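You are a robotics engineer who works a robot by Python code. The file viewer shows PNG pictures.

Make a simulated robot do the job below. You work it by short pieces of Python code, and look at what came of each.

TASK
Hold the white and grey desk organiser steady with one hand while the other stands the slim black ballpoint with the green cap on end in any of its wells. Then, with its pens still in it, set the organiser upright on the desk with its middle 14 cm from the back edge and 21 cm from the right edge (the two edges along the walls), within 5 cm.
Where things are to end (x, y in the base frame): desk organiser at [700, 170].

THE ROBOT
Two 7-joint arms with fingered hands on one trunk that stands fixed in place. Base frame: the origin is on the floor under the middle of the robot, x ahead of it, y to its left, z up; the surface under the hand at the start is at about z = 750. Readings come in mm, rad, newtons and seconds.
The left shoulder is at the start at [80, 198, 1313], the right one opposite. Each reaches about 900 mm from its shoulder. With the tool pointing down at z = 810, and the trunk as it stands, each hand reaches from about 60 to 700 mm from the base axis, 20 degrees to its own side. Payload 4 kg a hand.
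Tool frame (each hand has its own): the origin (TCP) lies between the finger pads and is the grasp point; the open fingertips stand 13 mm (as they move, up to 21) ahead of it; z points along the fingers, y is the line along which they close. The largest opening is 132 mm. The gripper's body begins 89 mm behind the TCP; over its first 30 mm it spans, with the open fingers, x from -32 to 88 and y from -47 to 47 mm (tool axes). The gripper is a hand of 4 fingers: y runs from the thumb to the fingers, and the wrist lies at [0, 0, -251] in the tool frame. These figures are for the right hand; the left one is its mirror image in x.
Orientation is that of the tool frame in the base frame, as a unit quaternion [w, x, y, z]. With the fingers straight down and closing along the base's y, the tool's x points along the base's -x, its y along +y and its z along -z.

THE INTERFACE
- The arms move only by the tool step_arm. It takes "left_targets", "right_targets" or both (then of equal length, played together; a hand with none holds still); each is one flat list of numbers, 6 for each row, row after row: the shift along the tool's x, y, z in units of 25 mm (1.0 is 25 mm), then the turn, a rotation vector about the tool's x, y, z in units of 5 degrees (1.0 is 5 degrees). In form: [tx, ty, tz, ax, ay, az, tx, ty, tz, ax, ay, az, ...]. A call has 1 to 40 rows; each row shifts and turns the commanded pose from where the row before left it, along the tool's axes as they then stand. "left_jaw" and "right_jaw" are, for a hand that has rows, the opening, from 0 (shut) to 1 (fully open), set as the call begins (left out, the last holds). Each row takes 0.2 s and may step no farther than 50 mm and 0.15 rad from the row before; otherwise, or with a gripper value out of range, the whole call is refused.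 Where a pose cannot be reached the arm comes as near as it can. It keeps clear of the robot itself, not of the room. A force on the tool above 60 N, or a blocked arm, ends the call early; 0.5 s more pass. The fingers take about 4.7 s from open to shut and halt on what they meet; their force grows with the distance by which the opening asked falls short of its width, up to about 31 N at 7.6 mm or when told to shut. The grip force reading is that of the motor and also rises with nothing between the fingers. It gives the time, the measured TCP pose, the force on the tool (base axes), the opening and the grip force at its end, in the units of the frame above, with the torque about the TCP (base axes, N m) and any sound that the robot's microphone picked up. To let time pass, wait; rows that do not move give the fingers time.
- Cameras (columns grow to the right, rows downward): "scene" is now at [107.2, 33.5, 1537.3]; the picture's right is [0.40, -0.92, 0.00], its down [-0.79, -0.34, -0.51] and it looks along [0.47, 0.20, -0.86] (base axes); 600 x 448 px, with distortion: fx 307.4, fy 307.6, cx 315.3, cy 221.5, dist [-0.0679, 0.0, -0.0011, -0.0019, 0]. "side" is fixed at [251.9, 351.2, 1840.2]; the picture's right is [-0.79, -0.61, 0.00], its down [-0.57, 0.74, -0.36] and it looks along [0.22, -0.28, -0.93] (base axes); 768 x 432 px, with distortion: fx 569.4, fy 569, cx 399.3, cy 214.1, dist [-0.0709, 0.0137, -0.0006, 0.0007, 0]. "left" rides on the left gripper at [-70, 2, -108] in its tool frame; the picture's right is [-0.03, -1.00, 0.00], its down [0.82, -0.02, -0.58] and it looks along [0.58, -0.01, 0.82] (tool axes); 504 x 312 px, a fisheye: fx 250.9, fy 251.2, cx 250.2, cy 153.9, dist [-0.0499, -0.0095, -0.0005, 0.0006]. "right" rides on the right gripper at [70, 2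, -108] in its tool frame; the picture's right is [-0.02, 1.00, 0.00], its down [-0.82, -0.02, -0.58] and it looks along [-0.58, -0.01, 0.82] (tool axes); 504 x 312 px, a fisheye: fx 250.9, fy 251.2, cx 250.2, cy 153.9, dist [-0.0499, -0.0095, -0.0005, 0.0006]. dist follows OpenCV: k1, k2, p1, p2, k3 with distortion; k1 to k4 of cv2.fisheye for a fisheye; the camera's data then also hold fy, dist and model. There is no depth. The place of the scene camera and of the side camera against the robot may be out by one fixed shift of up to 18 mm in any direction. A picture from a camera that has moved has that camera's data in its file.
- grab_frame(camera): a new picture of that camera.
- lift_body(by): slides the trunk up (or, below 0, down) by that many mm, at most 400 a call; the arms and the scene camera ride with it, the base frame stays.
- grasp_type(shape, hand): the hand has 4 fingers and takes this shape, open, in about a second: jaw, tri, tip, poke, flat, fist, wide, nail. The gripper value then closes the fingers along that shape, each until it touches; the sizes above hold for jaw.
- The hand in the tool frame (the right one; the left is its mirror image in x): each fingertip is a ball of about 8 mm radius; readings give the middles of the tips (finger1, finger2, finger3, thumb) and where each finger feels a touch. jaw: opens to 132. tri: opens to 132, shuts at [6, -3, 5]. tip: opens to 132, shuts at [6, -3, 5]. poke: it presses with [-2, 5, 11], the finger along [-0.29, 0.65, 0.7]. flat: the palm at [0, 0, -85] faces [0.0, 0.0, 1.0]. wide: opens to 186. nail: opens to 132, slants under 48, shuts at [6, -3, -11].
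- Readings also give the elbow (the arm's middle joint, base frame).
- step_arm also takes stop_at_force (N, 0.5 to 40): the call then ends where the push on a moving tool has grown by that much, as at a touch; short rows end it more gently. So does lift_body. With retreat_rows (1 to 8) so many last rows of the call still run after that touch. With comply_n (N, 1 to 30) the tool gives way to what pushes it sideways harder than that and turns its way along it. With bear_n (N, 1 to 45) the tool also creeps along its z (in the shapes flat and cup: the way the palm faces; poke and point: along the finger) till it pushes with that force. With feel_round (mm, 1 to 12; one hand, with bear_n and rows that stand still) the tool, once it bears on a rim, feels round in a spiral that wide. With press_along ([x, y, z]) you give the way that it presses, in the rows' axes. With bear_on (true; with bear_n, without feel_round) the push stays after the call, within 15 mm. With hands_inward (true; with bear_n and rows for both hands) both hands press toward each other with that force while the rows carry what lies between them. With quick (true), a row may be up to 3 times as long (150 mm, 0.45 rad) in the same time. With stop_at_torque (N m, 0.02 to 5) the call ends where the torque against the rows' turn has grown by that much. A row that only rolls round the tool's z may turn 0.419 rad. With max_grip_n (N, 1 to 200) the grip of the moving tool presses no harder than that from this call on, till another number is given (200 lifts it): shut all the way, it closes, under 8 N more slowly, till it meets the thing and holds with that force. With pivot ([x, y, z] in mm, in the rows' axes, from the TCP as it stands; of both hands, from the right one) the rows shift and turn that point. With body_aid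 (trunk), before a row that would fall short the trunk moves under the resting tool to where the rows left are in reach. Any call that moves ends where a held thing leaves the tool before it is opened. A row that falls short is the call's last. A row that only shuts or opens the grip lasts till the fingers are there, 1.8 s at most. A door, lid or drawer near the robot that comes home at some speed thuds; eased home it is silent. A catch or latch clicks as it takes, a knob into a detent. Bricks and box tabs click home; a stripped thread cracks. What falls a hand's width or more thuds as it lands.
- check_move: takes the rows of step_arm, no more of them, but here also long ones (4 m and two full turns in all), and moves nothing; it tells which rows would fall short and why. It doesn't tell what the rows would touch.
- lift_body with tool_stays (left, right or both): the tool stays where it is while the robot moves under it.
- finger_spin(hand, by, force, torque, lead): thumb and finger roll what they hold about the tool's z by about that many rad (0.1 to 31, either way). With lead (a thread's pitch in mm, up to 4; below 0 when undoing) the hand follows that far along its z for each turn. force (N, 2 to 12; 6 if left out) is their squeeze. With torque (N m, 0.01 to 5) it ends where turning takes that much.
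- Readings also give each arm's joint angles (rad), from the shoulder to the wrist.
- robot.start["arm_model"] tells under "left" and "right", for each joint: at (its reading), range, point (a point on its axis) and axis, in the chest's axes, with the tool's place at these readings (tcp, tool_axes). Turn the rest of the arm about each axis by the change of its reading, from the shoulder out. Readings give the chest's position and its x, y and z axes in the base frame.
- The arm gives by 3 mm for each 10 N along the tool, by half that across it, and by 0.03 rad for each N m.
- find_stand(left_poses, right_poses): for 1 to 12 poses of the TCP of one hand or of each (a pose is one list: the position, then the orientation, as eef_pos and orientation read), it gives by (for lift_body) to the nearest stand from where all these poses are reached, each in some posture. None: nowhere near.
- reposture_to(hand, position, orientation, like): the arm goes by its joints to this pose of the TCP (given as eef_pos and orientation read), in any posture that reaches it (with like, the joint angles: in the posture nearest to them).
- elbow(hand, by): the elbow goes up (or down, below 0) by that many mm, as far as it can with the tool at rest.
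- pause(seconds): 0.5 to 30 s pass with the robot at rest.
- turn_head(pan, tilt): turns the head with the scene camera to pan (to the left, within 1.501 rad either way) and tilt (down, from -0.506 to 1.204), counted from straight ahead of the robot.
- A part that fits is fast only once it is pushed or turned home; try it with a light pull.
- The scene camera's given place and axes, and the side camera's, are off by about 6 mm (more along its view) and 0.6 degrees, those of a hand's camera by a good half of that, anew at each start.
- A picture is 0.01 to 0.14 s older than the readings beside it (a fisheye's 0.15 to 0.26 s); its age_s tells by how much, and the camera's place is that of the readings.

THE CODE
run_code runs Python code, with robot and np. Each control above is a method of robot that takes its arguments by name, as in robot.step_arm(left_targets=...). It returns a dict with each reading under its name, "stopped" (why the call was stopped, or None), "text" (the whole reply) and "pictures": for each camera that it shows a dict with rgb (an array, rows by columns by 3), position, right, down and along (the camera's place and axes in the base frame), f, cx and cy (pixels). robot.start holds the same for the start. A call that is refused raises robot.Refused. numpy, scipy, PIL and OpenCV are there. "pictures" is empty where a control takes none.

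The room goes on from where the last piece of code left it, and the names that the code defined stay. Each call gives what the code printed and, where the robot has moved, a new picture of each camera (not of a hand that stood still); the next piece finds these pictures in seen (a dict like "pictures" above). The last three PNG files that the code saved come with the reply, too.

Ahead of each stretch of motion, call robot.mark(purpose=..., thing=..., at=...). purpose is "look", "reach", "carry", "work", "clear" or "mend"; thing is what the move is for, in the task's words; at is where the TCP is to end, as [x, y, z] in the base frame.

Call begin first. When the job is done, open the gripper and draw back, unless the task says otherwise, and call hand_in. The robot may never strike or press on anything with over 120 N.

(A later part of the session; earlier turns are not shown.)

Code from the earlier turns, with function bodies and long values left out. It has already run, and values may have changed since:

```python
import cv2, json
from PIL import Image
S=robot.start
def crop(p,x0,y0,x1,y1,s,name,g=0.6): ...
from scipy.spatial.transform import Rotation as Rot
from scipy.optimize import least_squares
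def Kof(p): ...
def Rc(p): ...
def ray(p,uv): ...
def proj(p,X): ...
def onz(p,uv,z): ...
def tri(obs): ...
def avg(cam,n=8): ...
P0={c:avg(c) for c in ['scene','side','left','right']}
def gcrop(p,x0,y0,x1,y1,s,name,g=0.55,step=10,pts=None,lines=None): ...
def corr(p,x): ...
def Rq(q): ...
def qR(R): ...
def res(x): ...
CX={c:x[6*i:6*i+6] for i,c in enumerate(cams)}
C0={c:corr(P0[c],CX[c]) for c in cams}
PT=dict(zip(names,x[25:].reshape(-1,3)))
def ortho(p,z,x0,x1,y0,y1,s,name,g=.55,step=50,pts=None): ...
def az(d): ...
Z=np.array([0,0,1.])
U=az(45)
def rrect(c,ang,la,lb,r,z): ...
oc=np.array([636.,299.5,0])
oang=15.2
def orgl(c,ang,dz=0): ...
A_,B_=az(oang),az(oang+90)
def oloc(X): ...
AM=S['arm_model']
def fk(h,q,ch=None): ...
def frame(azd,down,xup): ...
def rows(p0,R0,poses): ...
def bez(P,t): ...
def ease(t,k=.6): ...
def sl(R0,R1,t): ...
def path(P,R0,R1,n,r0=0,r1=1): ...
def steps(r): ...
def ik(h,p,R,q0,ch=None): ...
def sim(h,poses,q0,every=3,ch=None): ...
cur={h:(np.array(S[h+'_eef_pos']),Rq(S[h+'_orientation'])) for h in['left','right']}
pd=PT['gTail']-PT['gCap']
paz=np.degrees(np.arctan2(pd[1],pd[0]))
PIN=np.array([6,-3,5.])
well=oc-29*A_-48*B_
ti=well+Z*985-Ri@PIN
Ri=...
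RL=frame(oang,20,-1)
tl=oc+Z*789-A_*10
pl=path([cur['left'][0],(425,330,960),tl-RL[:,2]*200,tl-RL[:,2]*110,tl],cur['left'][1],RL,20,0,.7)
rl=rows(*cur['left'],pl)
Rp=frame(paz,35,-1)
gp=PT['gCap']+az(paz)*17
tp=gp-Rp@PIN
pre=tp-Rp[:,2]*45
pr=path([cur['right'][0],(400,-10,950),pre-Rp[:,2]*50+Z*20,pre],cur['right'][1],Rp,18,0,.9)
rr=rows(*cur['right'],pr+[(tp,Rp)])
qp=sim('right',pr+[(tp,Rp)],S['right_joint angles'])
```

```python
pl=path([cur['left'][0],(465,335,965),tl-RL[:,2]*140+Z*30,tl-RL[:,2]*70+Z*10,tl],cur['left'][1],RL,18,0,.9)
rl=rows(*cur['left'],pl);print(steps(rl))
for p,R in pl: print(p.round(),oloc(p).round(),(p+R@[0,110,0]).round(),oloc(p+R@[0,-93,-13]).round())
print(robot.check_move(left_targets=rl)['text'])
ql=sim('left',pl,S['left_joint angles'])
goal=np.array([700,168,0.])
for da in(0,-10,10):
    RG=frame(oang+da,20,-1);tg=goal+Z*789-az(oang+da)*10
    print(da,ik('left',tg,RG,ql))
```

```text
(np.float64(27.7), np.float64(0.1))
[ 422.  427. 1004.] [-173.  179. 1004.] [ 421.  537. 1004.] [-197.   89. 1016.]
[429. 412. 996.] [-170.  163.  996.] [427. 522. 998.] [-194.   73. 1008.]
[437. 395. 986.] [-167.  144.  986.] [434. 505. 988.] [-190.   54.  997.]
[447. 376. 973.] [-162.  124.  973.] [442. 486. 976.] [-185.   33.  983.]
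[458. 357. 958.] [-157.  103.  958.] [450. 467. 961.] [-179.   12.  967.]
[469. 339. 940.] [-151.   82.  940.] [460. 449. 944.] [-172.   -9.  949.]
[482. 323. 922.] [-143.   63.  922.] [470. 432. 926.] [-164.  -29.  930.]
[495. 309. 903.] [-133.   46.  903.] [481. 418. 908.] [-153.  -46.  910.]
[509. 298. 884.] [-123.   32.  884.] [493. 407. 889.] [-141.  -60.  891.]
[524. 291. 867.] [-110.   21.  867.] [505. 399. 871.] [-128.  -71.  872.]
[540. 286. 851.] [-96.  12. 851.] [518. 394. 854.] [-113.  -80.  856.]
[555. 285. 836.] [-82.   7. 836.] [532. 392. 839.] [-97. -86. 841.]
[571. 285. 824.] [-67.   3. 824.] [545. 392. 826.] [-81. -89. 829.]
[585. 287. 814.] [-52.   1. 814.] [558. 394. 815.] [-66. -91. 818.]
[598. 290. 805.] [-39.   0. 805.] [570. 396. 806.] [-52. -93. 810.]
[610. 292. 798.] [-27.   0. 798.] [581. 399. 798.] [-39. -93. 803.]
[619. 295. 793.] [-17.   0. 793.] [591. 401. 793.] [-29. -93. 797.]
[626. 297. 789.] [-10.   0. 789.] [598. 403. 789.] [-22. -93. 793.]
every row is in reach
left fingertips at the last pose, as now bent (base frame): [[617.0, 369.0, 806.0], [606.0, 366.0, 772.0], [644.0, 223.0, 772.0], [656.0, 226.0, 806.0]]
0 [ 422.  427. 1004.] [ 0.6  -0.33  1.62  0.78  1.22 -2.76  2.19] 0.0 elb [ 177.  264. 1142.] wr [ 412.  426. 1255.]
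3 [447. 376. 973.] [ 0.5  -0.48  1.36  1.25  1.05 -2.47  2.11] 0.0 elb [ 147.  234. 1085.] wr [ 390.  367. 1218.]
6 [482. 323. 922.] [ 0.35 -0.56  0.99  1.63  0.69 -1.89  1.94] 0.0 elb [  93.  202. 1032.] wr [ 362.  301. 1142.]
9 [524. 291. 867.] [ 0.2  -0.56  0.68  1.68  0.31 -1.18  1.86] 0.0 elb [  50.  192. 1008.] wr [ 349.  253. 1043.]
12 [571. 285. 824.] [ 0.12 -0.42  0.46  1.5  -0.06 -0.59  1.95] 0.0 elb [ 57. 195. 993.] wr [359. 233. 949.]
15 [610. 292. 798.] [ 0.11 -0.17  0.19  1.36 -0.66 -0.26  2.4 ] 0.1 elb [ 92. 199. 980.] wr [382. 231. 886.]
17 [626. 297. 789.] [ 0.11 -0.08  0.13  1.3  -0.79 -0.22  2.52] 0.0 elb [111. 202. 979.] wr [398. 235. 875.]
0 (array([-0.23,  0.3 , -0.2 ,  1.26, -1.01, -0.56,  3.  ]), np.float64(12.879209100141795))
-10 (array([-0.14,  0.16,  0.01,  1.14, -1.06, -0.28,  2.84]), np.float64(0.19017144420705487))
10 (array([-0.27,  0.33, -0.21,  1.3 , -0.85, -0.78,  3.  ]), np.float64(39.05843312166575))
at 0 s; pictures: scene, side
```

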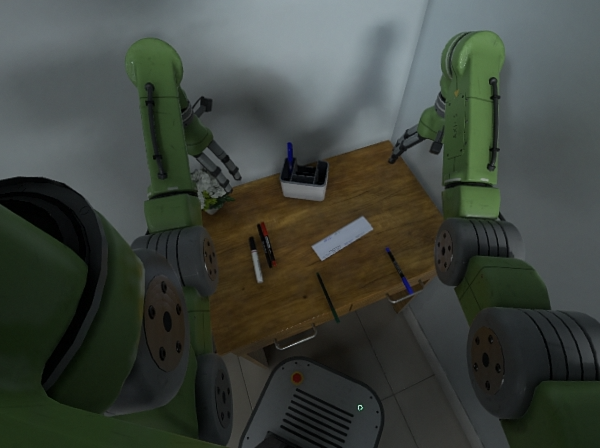

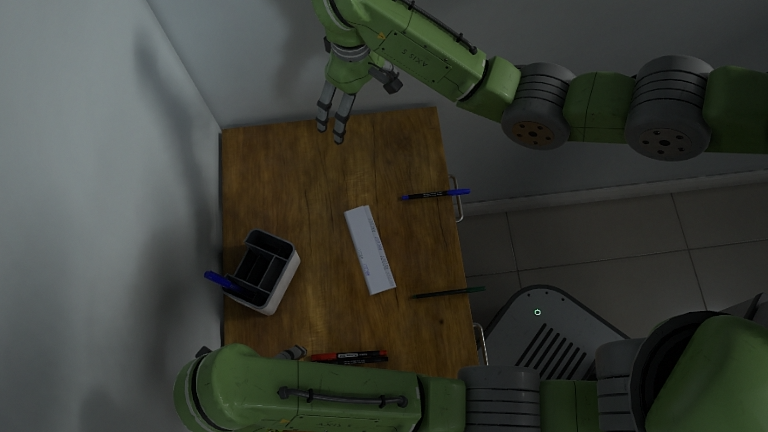

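```python
RL=frame(oang,24,-1);tl=oc+Z*789-A_*10
pl=path([cur['left'][0],(465,335,965),tl-RL[:,2]*140+Z*25,tl-RL[:,2]*70+Z*8,tl],cur['left'][1],RL,18,0,.9)
rl=rows(*cur['left'],pl)
RG=frame(oang-15,24,-1);tg=goal+Z*789-az(oang-15)*10
t=robot.check_move(left_targets=rows(*cur['left'],pl+[(tl+Z*25,RL),(tg+Z*25,RG),(tg,RG)]))['text'];print(t)
if t.startswith('every'):
    robot.mark(purpose='reach',thing='desk organiser',at=tl.round().tolist())
    r=robot.grasp_type(shape='wide',hand='left');print(r['left_fingertips'],r['left_finger_gap'],r['left_eef_pos'])
    r=robot.step_arm(left_targets=rl,left_jaw=1.0);print(r['text'])
    cur['left']=(tl,RL)
```

```text
every row is in reach
left fingertips at the last pose, as now bent (base frame): [[701.0, 240.0, 805.0], [687.0, 240.0, 772.0], [687.0, 92.0, 772.0], [702.0, 92.0, 805.0]]
[[-18.8, 100.9, -12.1], [18.0, 102.0, -12.2], [17.8, -101.5, -11.5], [-17.9, -100.8, -14.1]] 185.8 [416.8, 438.6, 1009.0]
time_s: 5.6
left_eef_pos: [626.7, 295.4, 790.4]
left_orientation: [0.538, -0.111, 0.832, 0.072]
left_force: [-0.8, -0.7, -0.3]
left_moment: [-0.03, -0.01, -0.02]
left_finger_gap: 185.8
left_finger_force: 0.0
left_shape: wide
left_fingertips: [[-17.7, 102.4, -12.8], [18.0, 102.3, -13.4], [17.6, -102.3, -13.0], [-17.9, -100.8, -14.1]]
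left_joint angles: [0.117, -0.185, 0.342, 1.232, -0.429, -0.318, 2.203]
left_elbow: [106.9, 204.2, 983.7]
right_eef_pos: [635.3, -9.6, 1009.2]
right_orientation: [-0.001, 0.0, 1.0, -0.001]
right_force: [0.1, 0.2, -0.4]
right_moment: [-0.03, -0.02, 0.02]
right_finger_gap: 132.1
right_finger_force: 0.0
right_shape: jaw
right_fingertips: [[18.0, 73.8, 4.9], [-18.4, 74.6, 5.2], [-17.6, -73.1, 4.5], [18.2, -74.1, 5.2]]
right_joint angles: [-0.325, 1.049, -0.164, 1.183, 1.815, 2.892, 0.569]
right_elbow: [360.9, -103.0, 1149.4]
left joints allow a turn about the tool's z of: [6.283, -0.698]
trunk travel left (down, up): [-722.0, 118.0]
chest position: [3.5, 0.7, 1310.6]
chest axes: [[1.0, 0.0, -0.0028], [0.0, 1.0, -0.0007], [0.0028, 0.0007, 1.0]]
head pan, tilt: [0.408, 1.035]
at 6 s; pictures: scene, left, side
```

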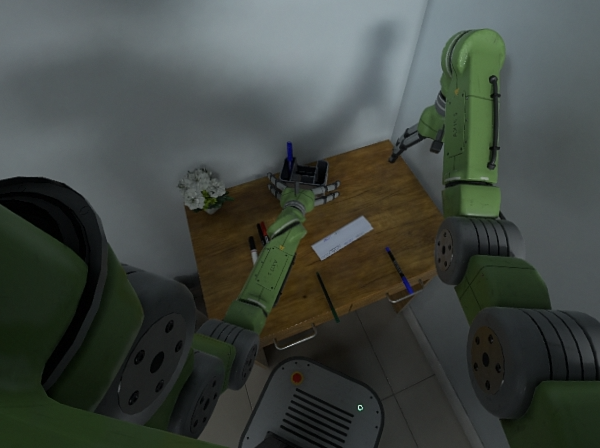

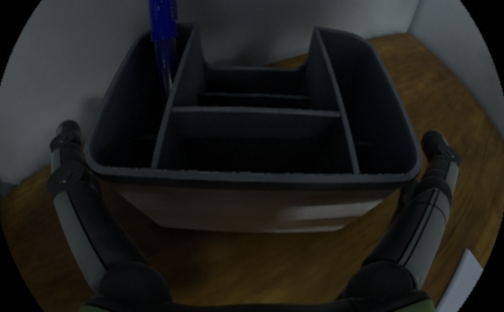

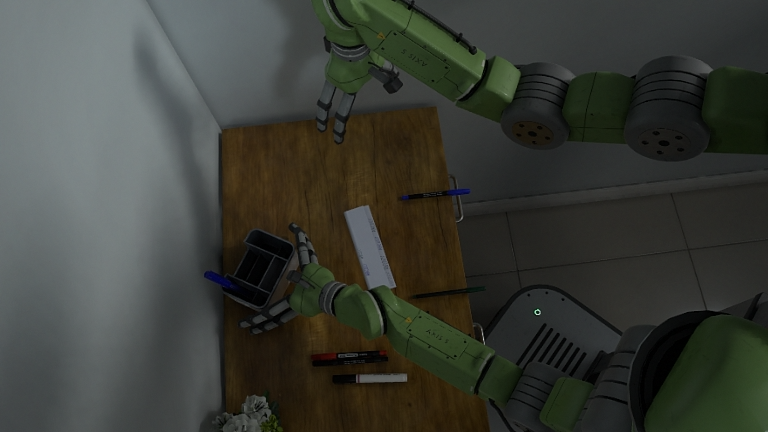

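```python
R0h={h:Rq(S[h+'_orientation']) for h in['left','right']}
def cal(c,p,r=None):
    if c in('scene','side'): return corr(p,CX[c])
    Rrel=Rc(p).T@Rc(P0[c])
    return corr(p,np.r_[Rrel@CX[c][:3],Rrel@CX[c][3:]])
def look(c,n=6): return cal(c,avg(c,n))
def tips(r,h): return np.array(r[h+'_fingertips'])@Rq(r[h+'_orientation']).T+r[h+'_eef_pos']
L=orgl(oc,oang)
pL=look('left');pS=look('side')
gcrop(pL,0,0,504,312,3,'a.png',lines=L,g=.4,step=20,pts=tips(r,'left'))
gcrop(pS,195,205,350,345,7,'b.png',lines=L[:1],g=.45,pts=tips(r,'left'))
print([oloc(t).round() for t in tips(r,'left')])
```

```text
[array([-14., 101., 812.]), array([-30., 101., 780.]), array([ -29., -104.,  780.]), array([ -16., -102.,  812.])]
at 6 s; pictures: a.png, b.png
```

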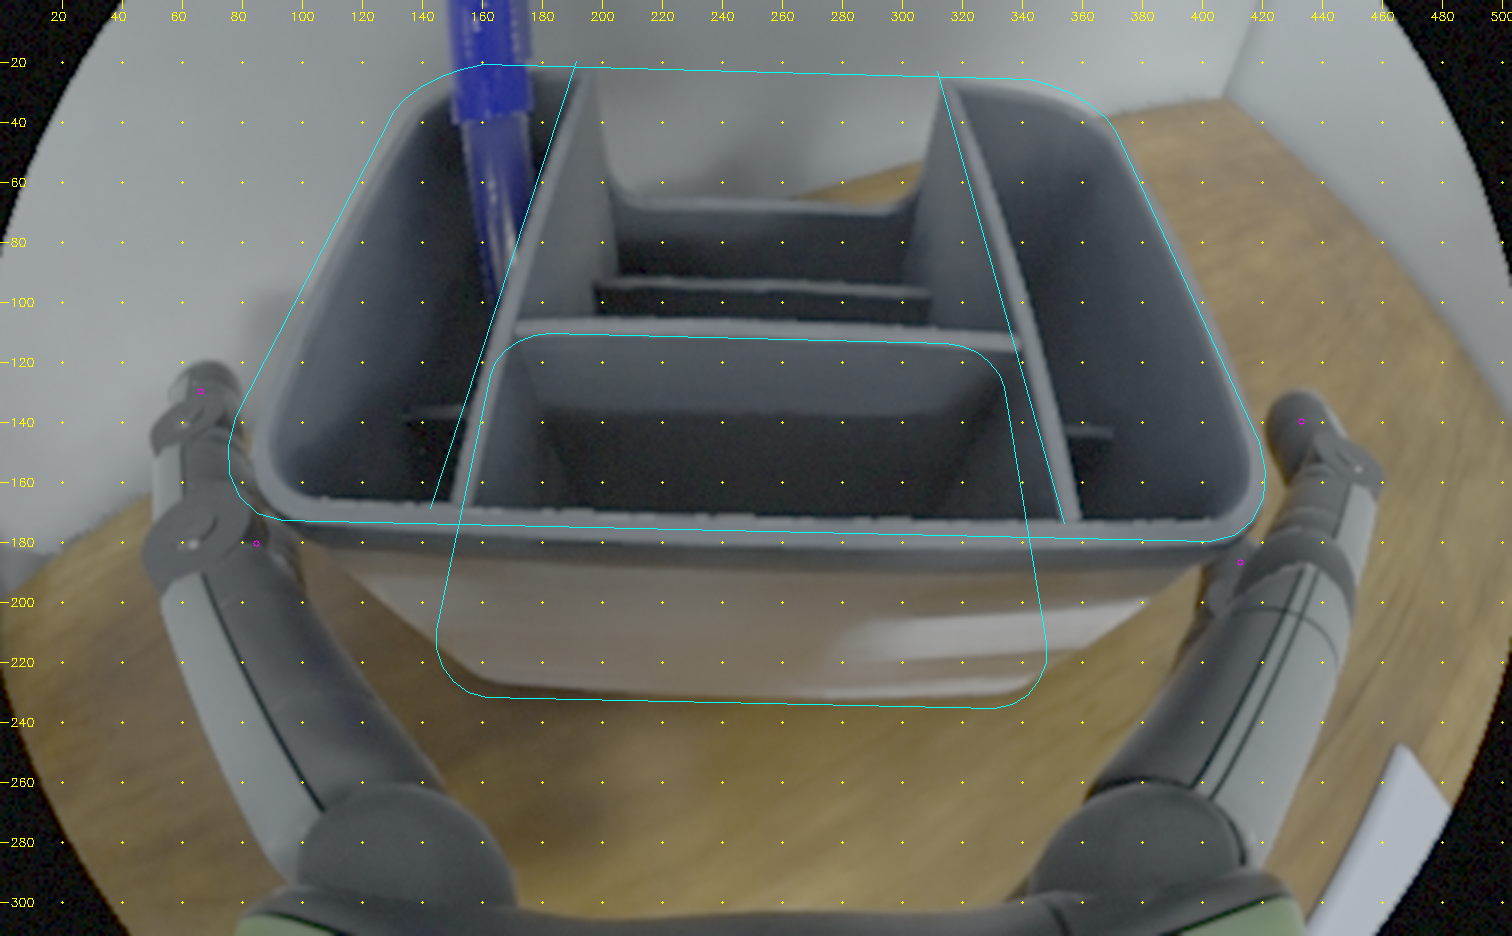

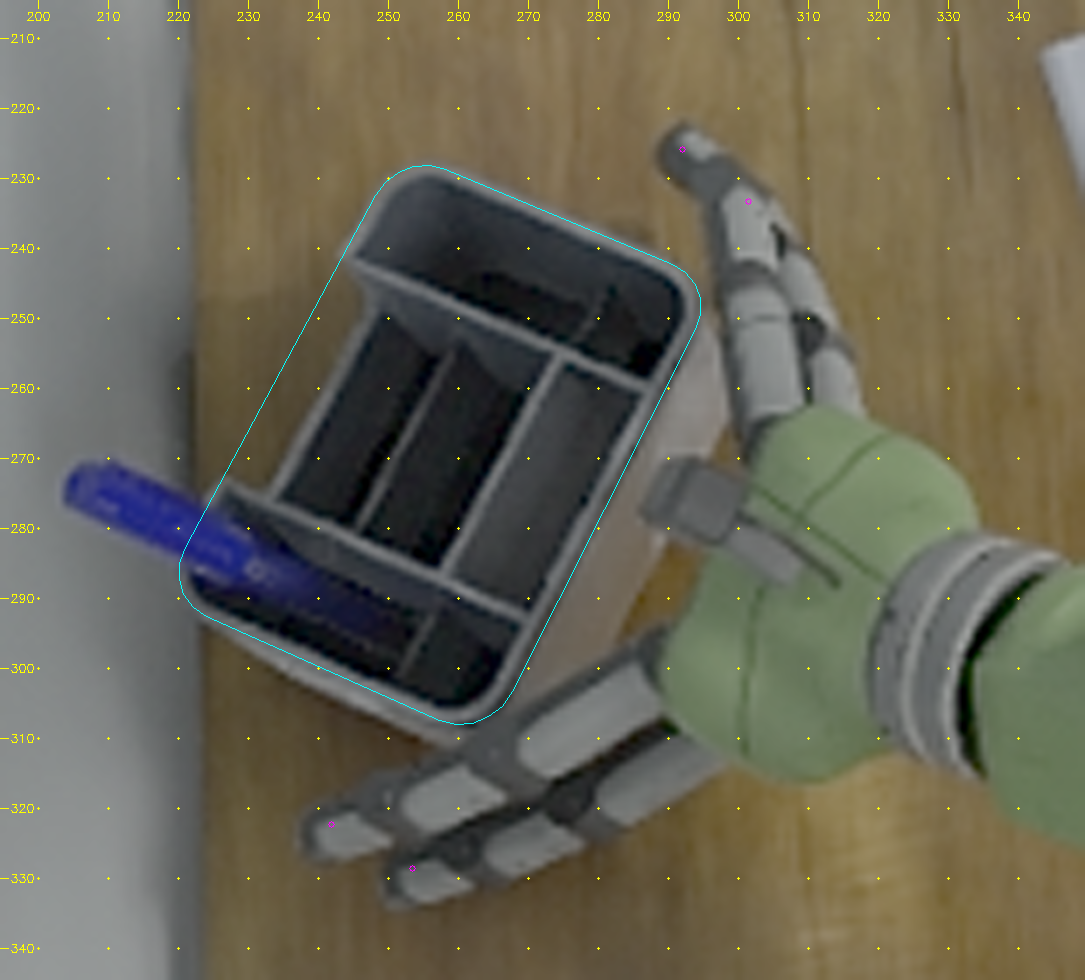

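```python
def planeview(p,p0,R,xx,name,s=5,extra=None):
    ys=np.arange(120,-120,-1/s);zs=np.arange(40,-105,-1/s);ZZ,YY=np.meshgrid(zs,ys,indexing='ij')
    X=np.c_[np.full(ZZ.size,xx),YY.ravel(),ZZ.ravel()]@R.T+p0
    uv=proj(p,X).reshape(*ZZ.shape,2).astype(np.float32)
    im=cv2.remap(p['rgb'].astype(np.float32),uv[...,0],uv[...,1],cv2.INTER_CUBIC)
    im=(np.clip(im/255,0,1)**.42*255).astype(np.uint8);T=lambda y,z:(int((120-y)*s),int((40-z)*s))
    for y in range(-110,120,10):
        cv2.putText(im,str(y),(T(y,0)[0]-10,12),0,.4,(255,255,0),1)
        for z in range(-100,40,10): cv2.circle(im,T(y,z),1,(255,255,0),-1);cv2.putText(im,str(z),(2,T(0,z)[1]+4),0,.4,(255,255,0),1)
    if extra is not None:
        for a,b in zip(extra[:-1],extra[1:]): cv2.line(im,T(*a),T(*b),(0,255,255),1)
    Image.fromarray(im).save(name)
planeview(C0['left'],np.array(S['left_eef_pos']),R0h['left'],-18,'a.png')
planeview(pL,np.array(r['left_eef_pos']),Rq(r['left_orientation']),-18,'b.png')
planeview(C0['right'],np.array(S['right_eef_pos']),R0h['right'],18,'c.png')
```

```text
at 6 s; pictures: a.png, b.png, c.png
```

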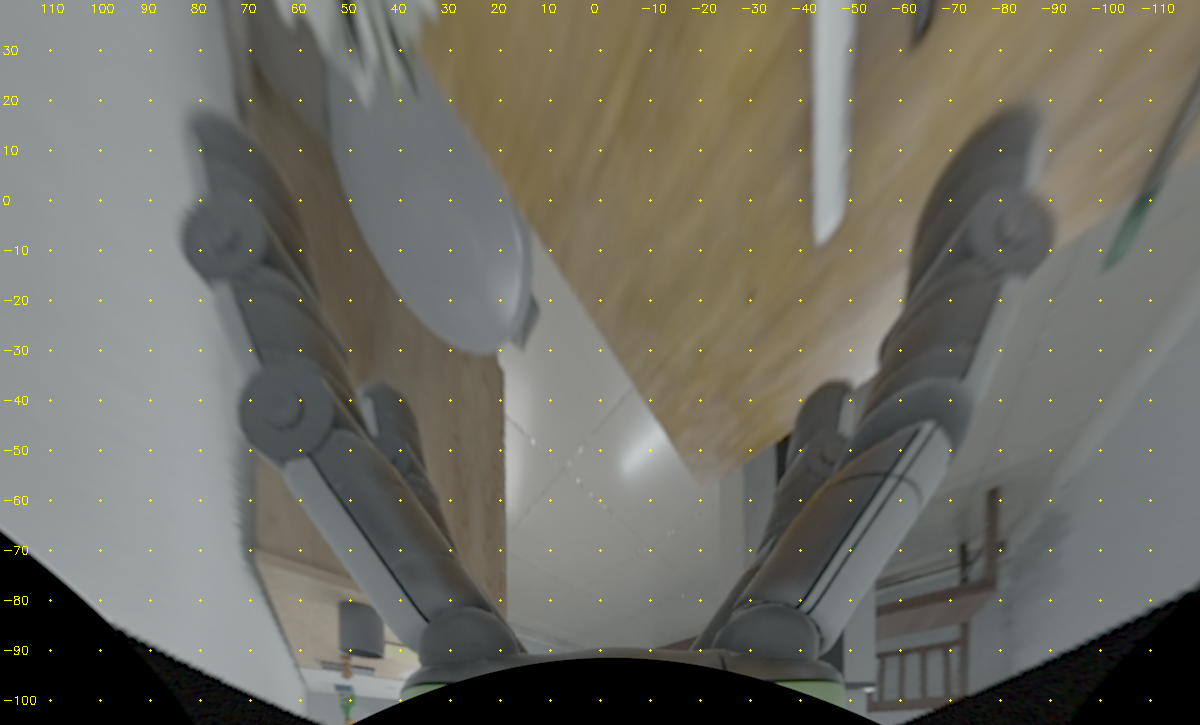

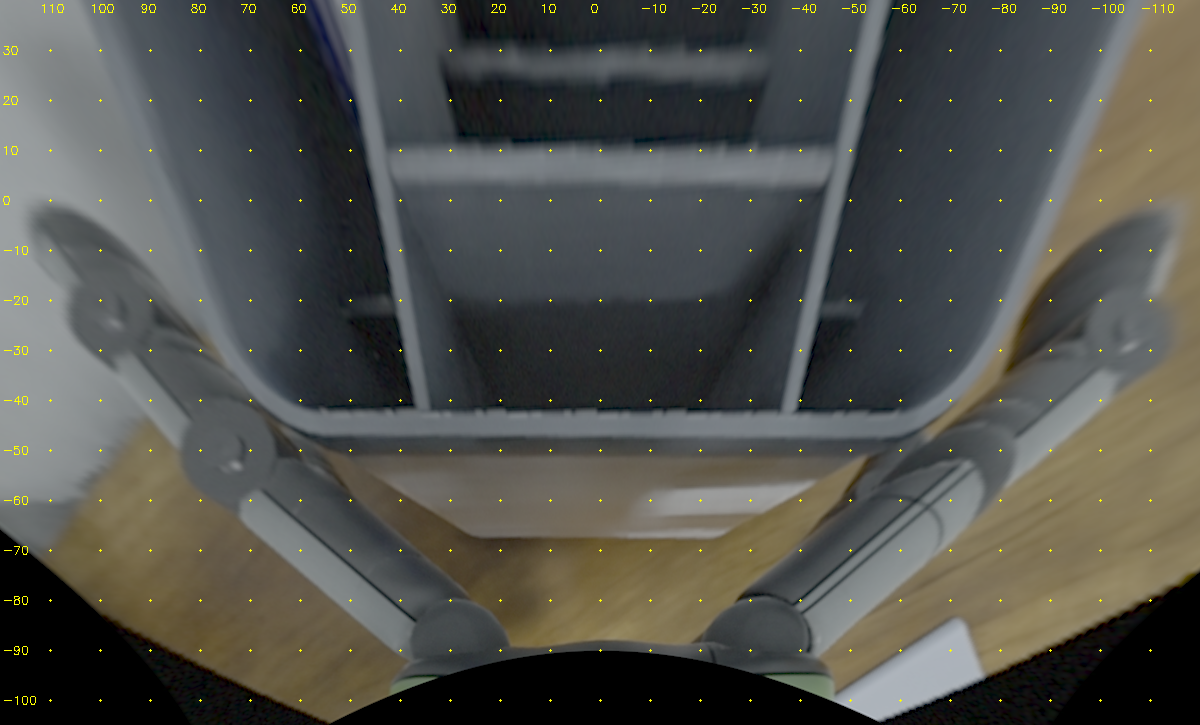

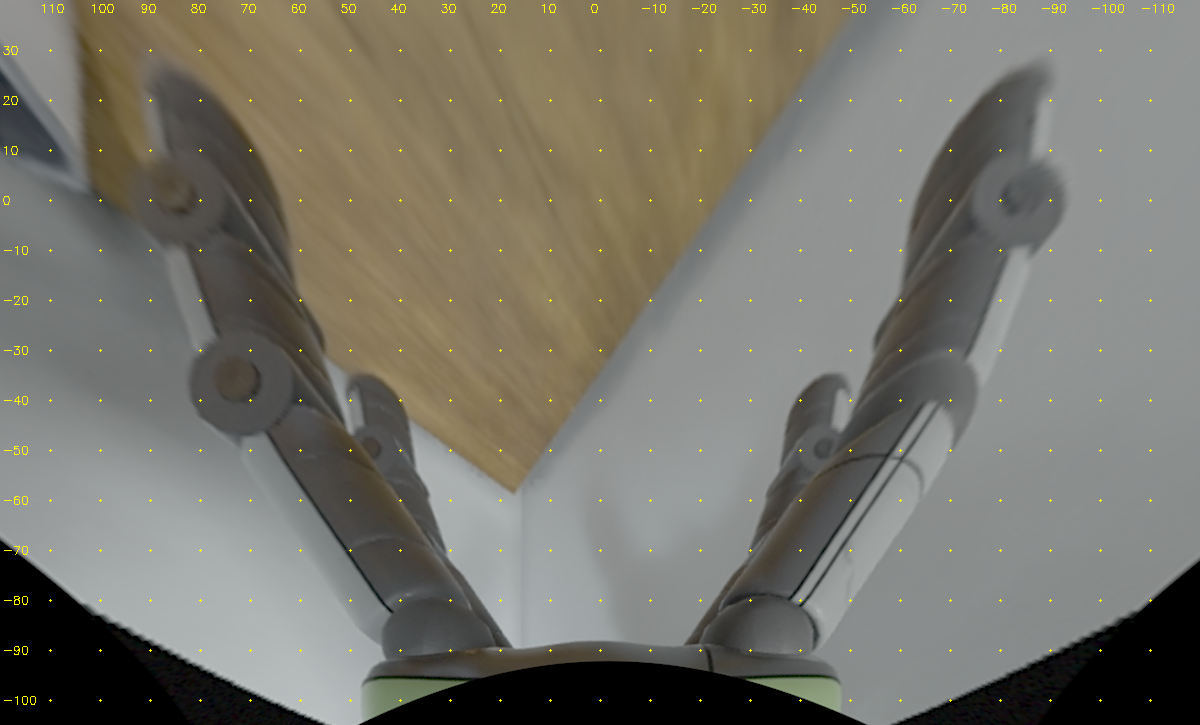

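```python
oc=oc-B_*1.3
RL2=frame(oang,22,-1);tl2=oc+Z*792-A_*30+B_*1.0
ps=[(tl+(tl2-tl)*t,sl(RL,RL2,t)) for t in(.45,.8,1)]+[(tl2,RL2)]*12
robot.mark(purpose='reach',thing='desk organiser',at=tl2.round().tolist())
r=robot.step_arm(left_targets=rows(*cur['left'],ps),left_jaw=0.0,max_grip_n=14);cur['left']=(tl2,RL2)
def show(r,h=None): print('\n'.join(l for l in r['text'].split('\n') if not l.startswith(('chest axes','head','trunk')) and (h is None or not l.startswith({'left':'right_','right':'left_'}[h]))))
show(r,'left')
print([oloc(t).round() for t in tips(r,'left')])
L=orgl(oc,oang)
pL=look('left');pS=look('side')
gcrop(pL,0,0,504,312,3,'a.png',lines=L,g=.4,step=20,pts=tips(r,'left'))
gcrop(pS,195,205,350,345,7,'b.png',lines=L[:1],g=.45,pts=tips(r,'left'))
```

```text
time_s: 8.7
left_eef_pos: [605.3, 289.9, 793.8]
left_orientation: [0.554, -0.108, 0.822, 0.072]
left_force: [-1.4, 0.6, 1.5]
left_mean force: [-0.34, -0.01, 0.33]
left_moment: [0.05, 0.11, 0.0]
left_finger_gap: 128.4
left_finger_force: 13.7
left_shape: wide
left_fingertips: [[-17.7, 74.4, 4.2], [18.4, 70.1, 5.6], [18.5, -70.1, 6.3], [-18.1, -73.8, 6.0]]
left_touch: [[-19.6, 69.0, -4.5], [18.2, 65.7, 7.3], [18.4, -65.3, 7.2], [-18.4, -67.0, -6.5]]
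left_joint angles: [0.103, -0.229, 0.288, 1.323, -0.578, -0.286, 2.337]
left_elbow: [84.8, 196.8, 983.9]
left joints allow a turn about the tool's z of: [6.283, -0.698]
chest position: [3.1, 0.6, 1310.6]
[array([-21.,  74., 809.]), array([-34.,  70., 775.]), array([-34., -70., 774.]), array([-20., -74., 808.])]
at 9 s; pictures: scene, left, side, a.png, b.png
```

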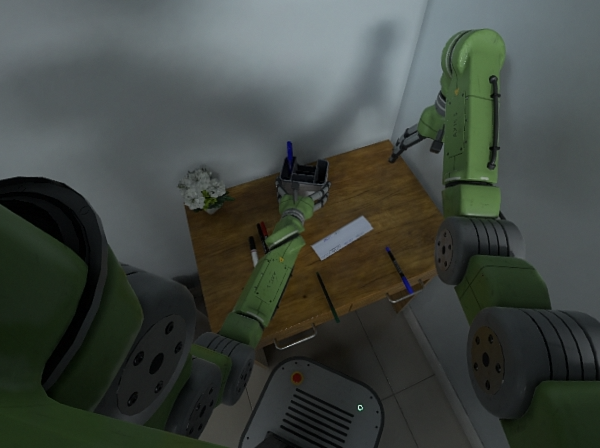

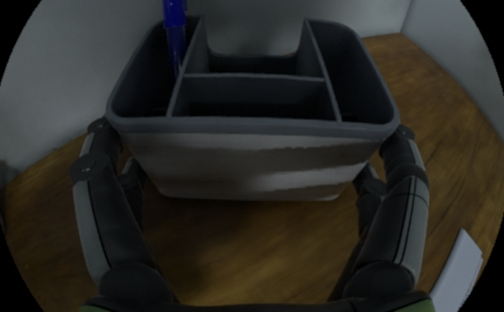

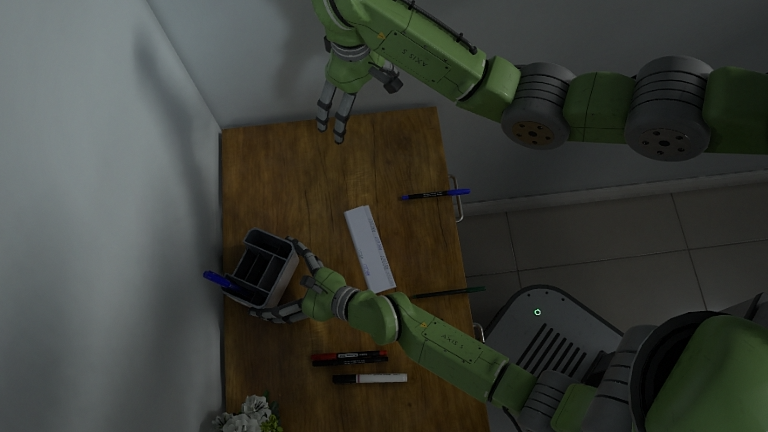

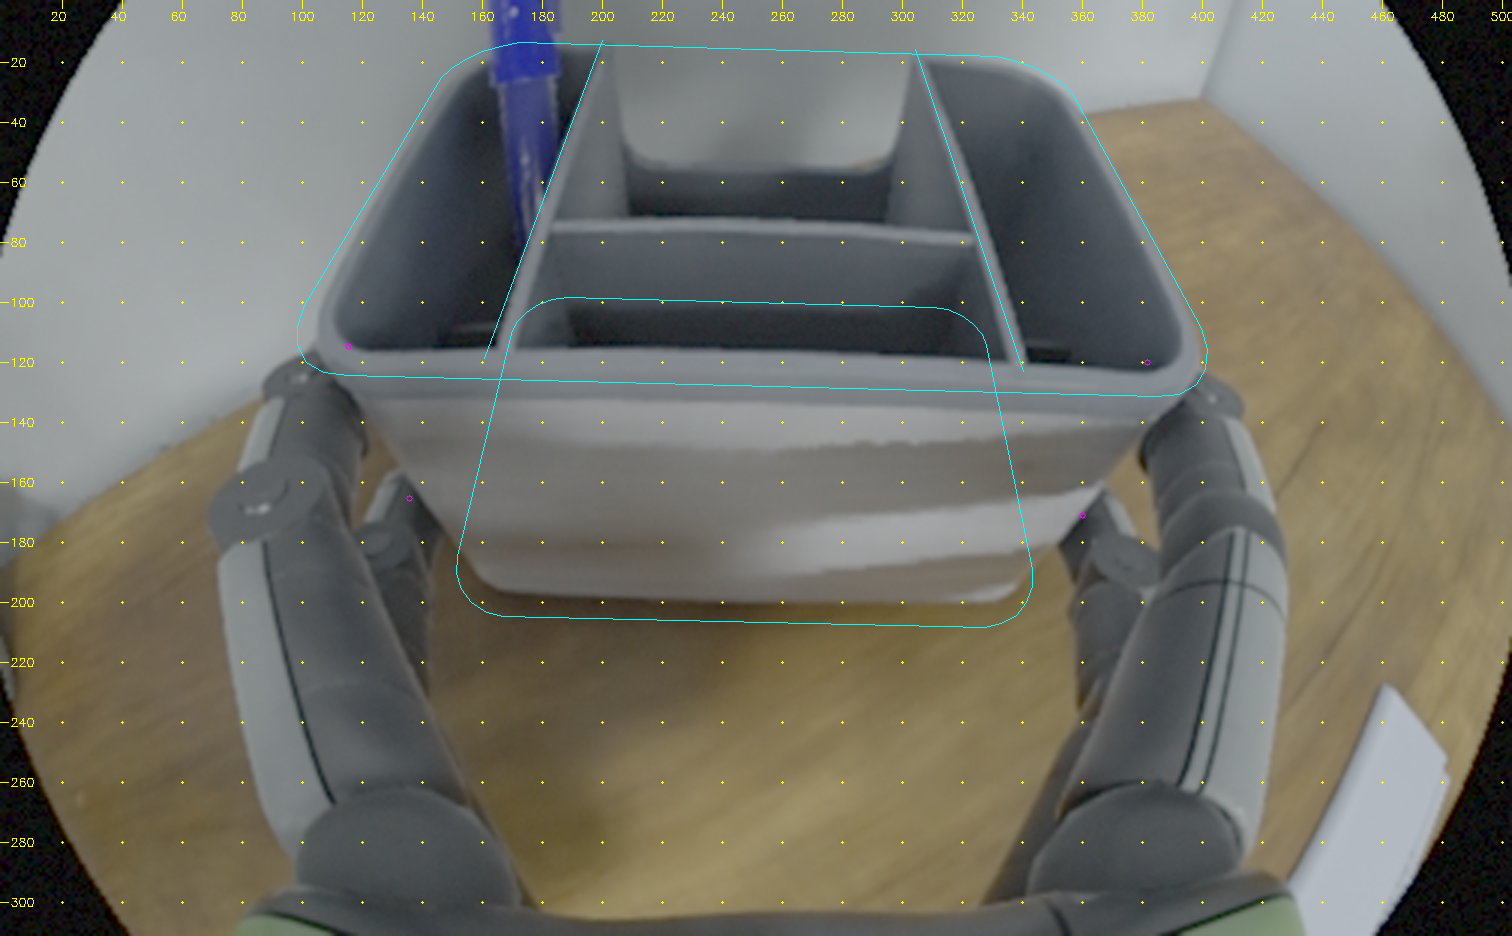

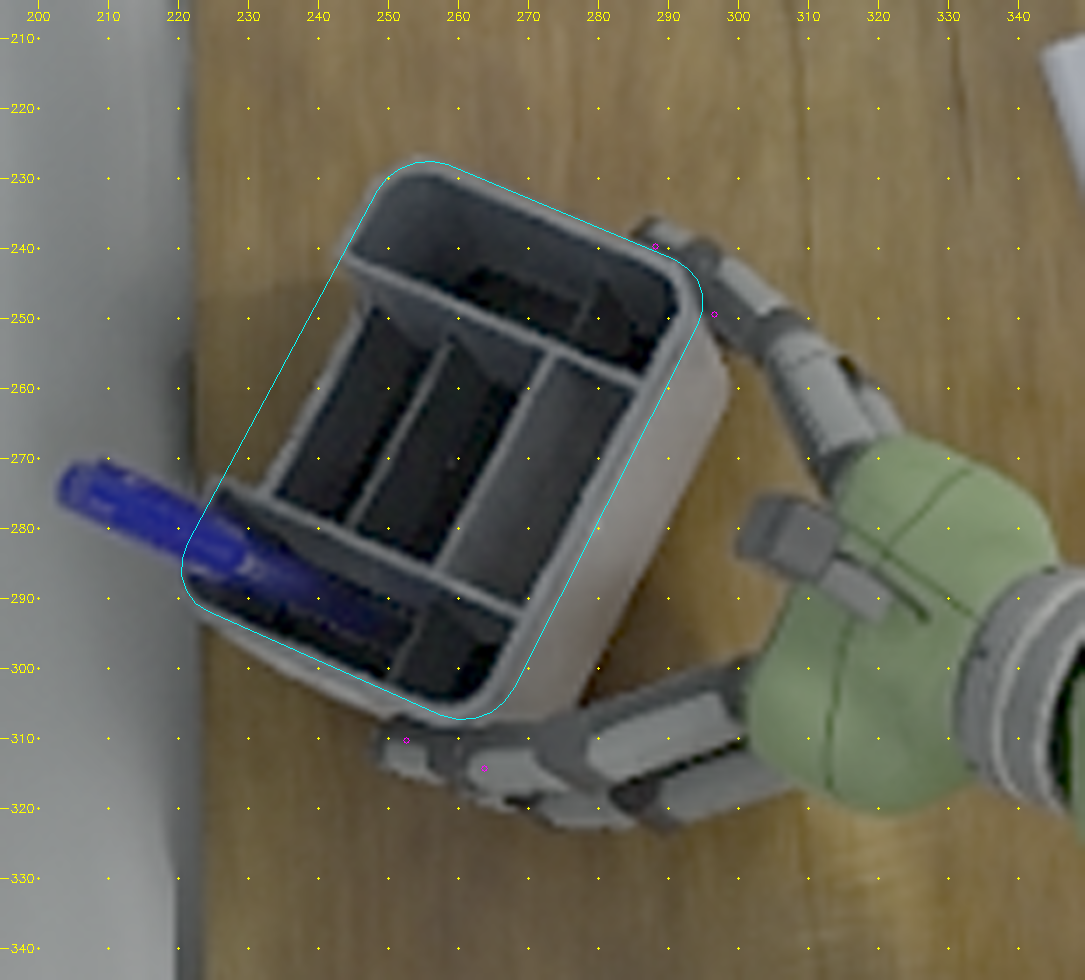

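```python
pL_hold=pL;r_hold=r
rr=rows(*cur['right'],pr)
t=robot.check_move(right_targets=rr)['text'];print(t)
if t.startswith('every'):
    robot.mark(purpose='reach',thing='slim black ballpoint with the green cap',at=tp.round().tolist())
    r=robot.grasp_type(shape='tip',hand='right');print(r['right_fingertips'])
    r=robot.step_arm(right_targets=rr,right_jaw=32/132);cur['right']=pr[-1];show(r)
    pR=look('right');pS=look('side')
    pen=[np.array([PT['gCap'],PT['gTail']])]
    gcrop(pR,0,0,504,312,3,'a.png',lines=pen,g=.45,step=20,pts=tips(r,'right'))
    gcrop(pS,395,225,575,345,7,'b.png',lines=pen,g=.45,pts=tips(r,'right'))
```

```text
every row is in reach
right fingertips at the last pose, as now bent (base frame): [[212.0, 84.0, 771.0], [227.0, 98.0, 801.0], [331.0, -7.0, 801.0], [316.0, -22.0, 771.0]]
[[18.0, 73.8, 4.9], [-18.4, 74.6, 5.2], [-17.6, -73.1, 4.5], [18.2, -74.1, 5.2]]
time_s: 14.7
left_eef_pos: [607.6, 288.4, 794.1]
left_orientation: [0.555, -0.108, 0.822, 0.072]
left_force: [0.1, 0.6, 0.0]
left_moment: [-0.02, 0.04, 0.03]
left_finger_gap: 127.3
left_finger_force: 14.1
left_shape: wide
left_fingertips: [[-18.1, 73.6, 4.5], [18.4, 70.1, 5.6], [18.5, -70.1, 6.3], [-18.1, -73.8, 6.0]]
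left_touch: [[-18.9, 68.4, -5.8], [17.9, 65.9, 6.6], [17.7, -64.8, 7.6], [-19.3, -66.9, -5.1]]
left_joint angles: [0.103, -0.159, 0.166, 1.37, -0.588, -0.281, 2.346]
left_elbow: [88.1, 198.5, 984.8]
right_eef_pos: [268.5, 35.9, 789.0]
right_orientation: [0.429, -0.337, 0.82, 0.176]
right_force: [1.0, -0.2, 0.2]
right_moment: [-0.04, -0.01, 0.01]
right_finger_gap: 31.5
right_finger_force: 0.0
right_shape: tip
right_fingertips: [[17.9, 24.1, 5.6], [-17.7, 23.9, 4.3], [-17.6, -23.9, 4.4], [17.7, -23.8, 5.5]]
right_joint angles: [-1.129, -0.588, -0.239, 2.175, 2.368, 0.578, 2.19]
right_elbow: [-2.0, -372.0, 1033.8]
right joints allow a turn about the tool's z of: [0.698, -5.411]
chest position: [1.1, -0.6, 1317.1]
at 15 s; pictures: scene, right, side, a.png, b.png
```

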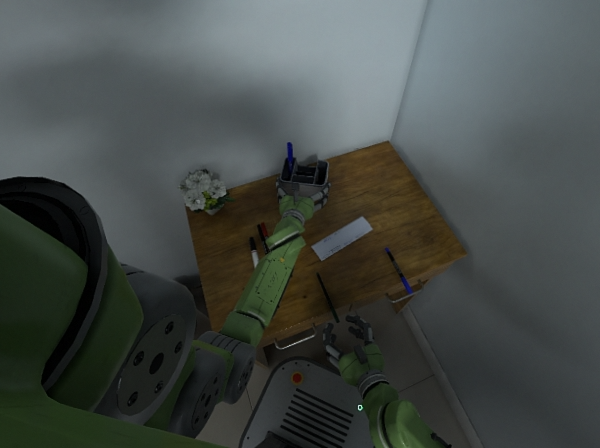

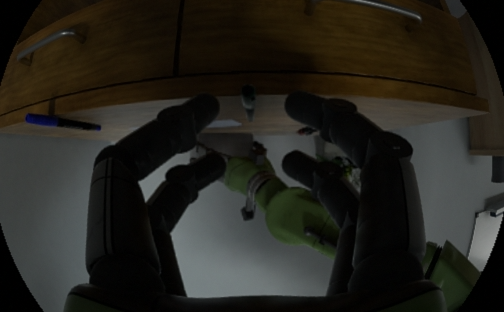

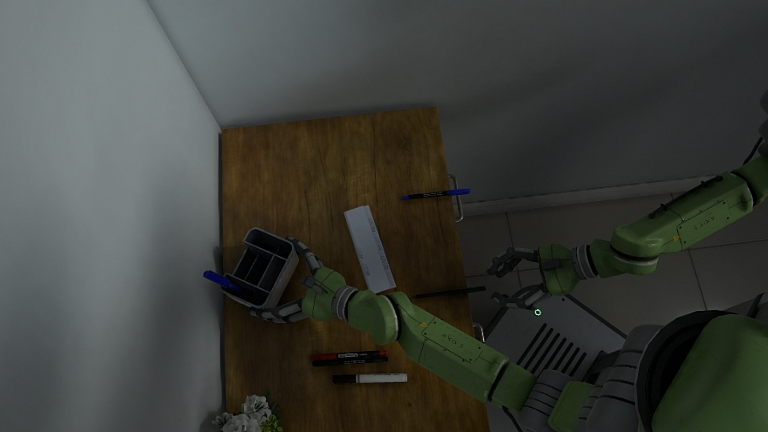

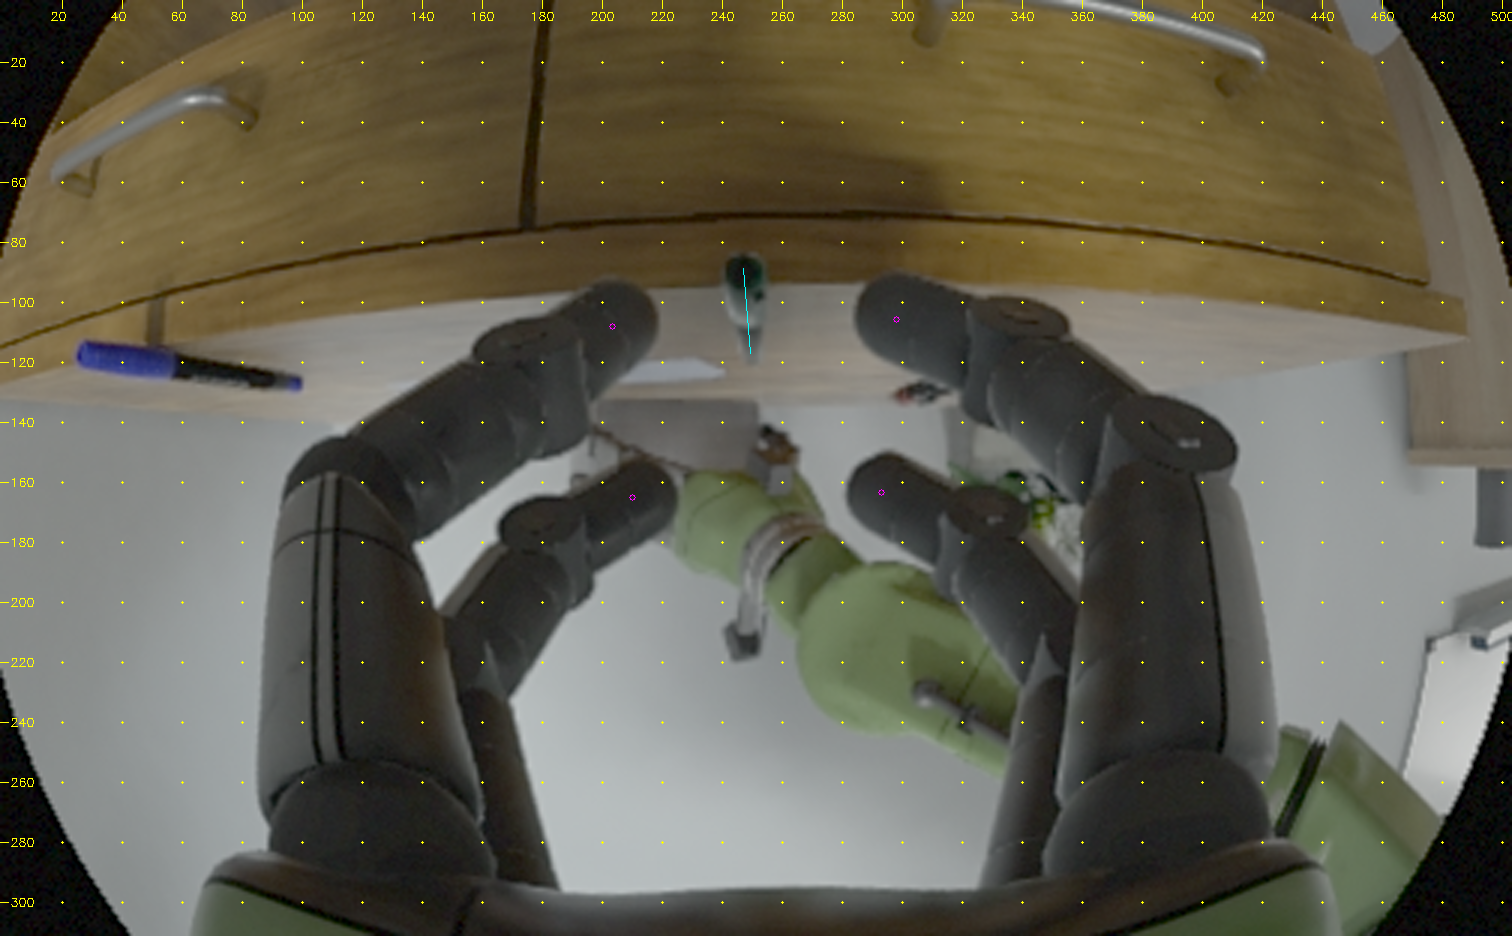

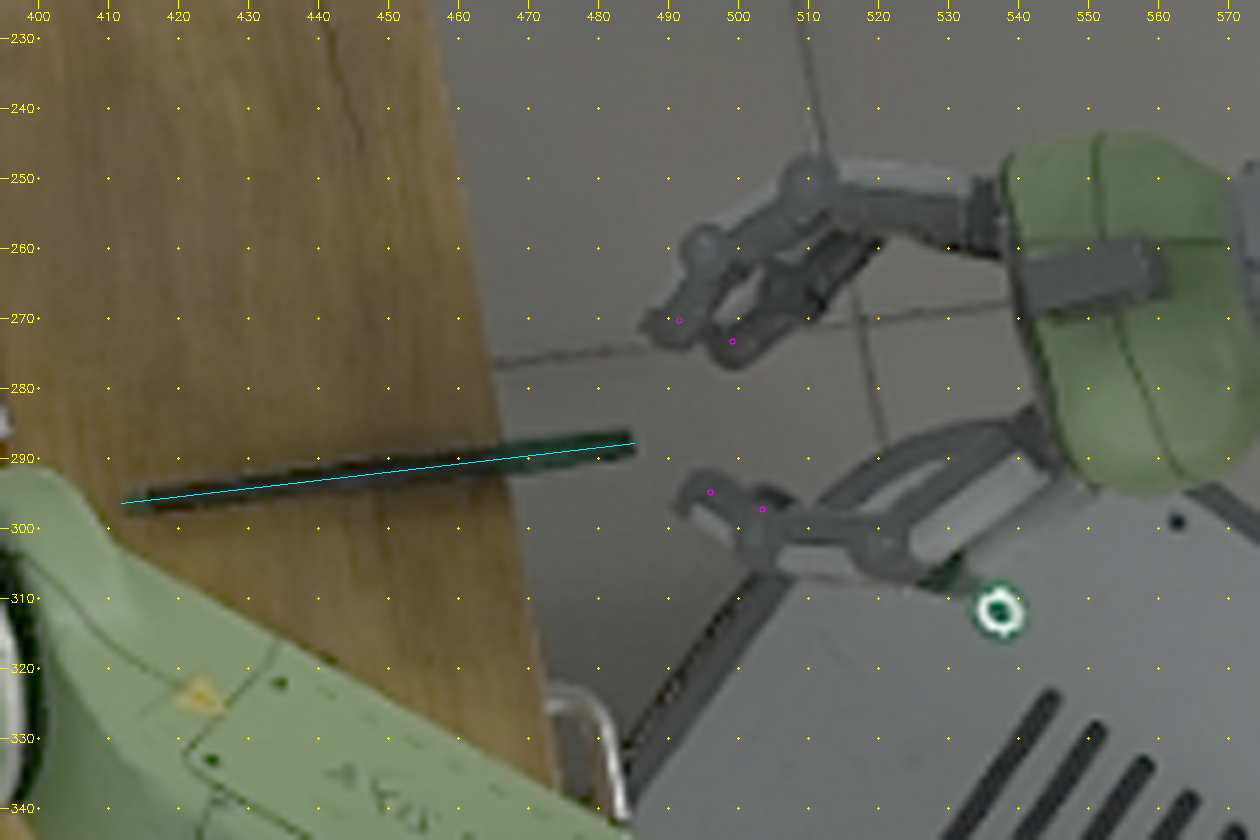

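```python
pR=look('right',10);pC=look('scene')
gcrop(pR,190,70,315,135,10,'a.png',g=.4,pts=[PT['gCap']+az(paz)*s for s in(0,18,37)]+list(tips(r,'right')))
gcrop(pS,455,275,495,305,24,'b.png',g=.4)
gcrop(pC,300,260,390,370,9,'c.png',g=.4,pts=list(tips(r,'right'))+[PT['gCap'],PT['gTail']])
print(pR['position'])
for uv in[(247.3,88.5),(247.3,84),(247.3,93)]:
    o,d=ray(pR,uv);print(uv,o+d*((PT['gCap']-o)@U)/(d@U))
for uv in[(230,94),(270,93.5)]:
    o,d=ray(pR,uv);print('edge',uv,o+d*((PT['dFR']-o)@U)/(d@U))
print(PT['dFR']@U,PT['gCap']@U)
```

```text
[176.24 -54.48 793.82]
(247.3, 88.5) [286.19  50.8  754.45]
(247.3, 84) [286.15  50.83 751.49]
(247.3, 93) [286.23  50.76 757.37]
edge (230, 94) [321.62  66.21 749.14]
edge (270, 93.5) [299.91  87.92 749.45]
274.2355983289722 238.28632702841153
at 15 s; pictures: a.png, b.png, c.png
```

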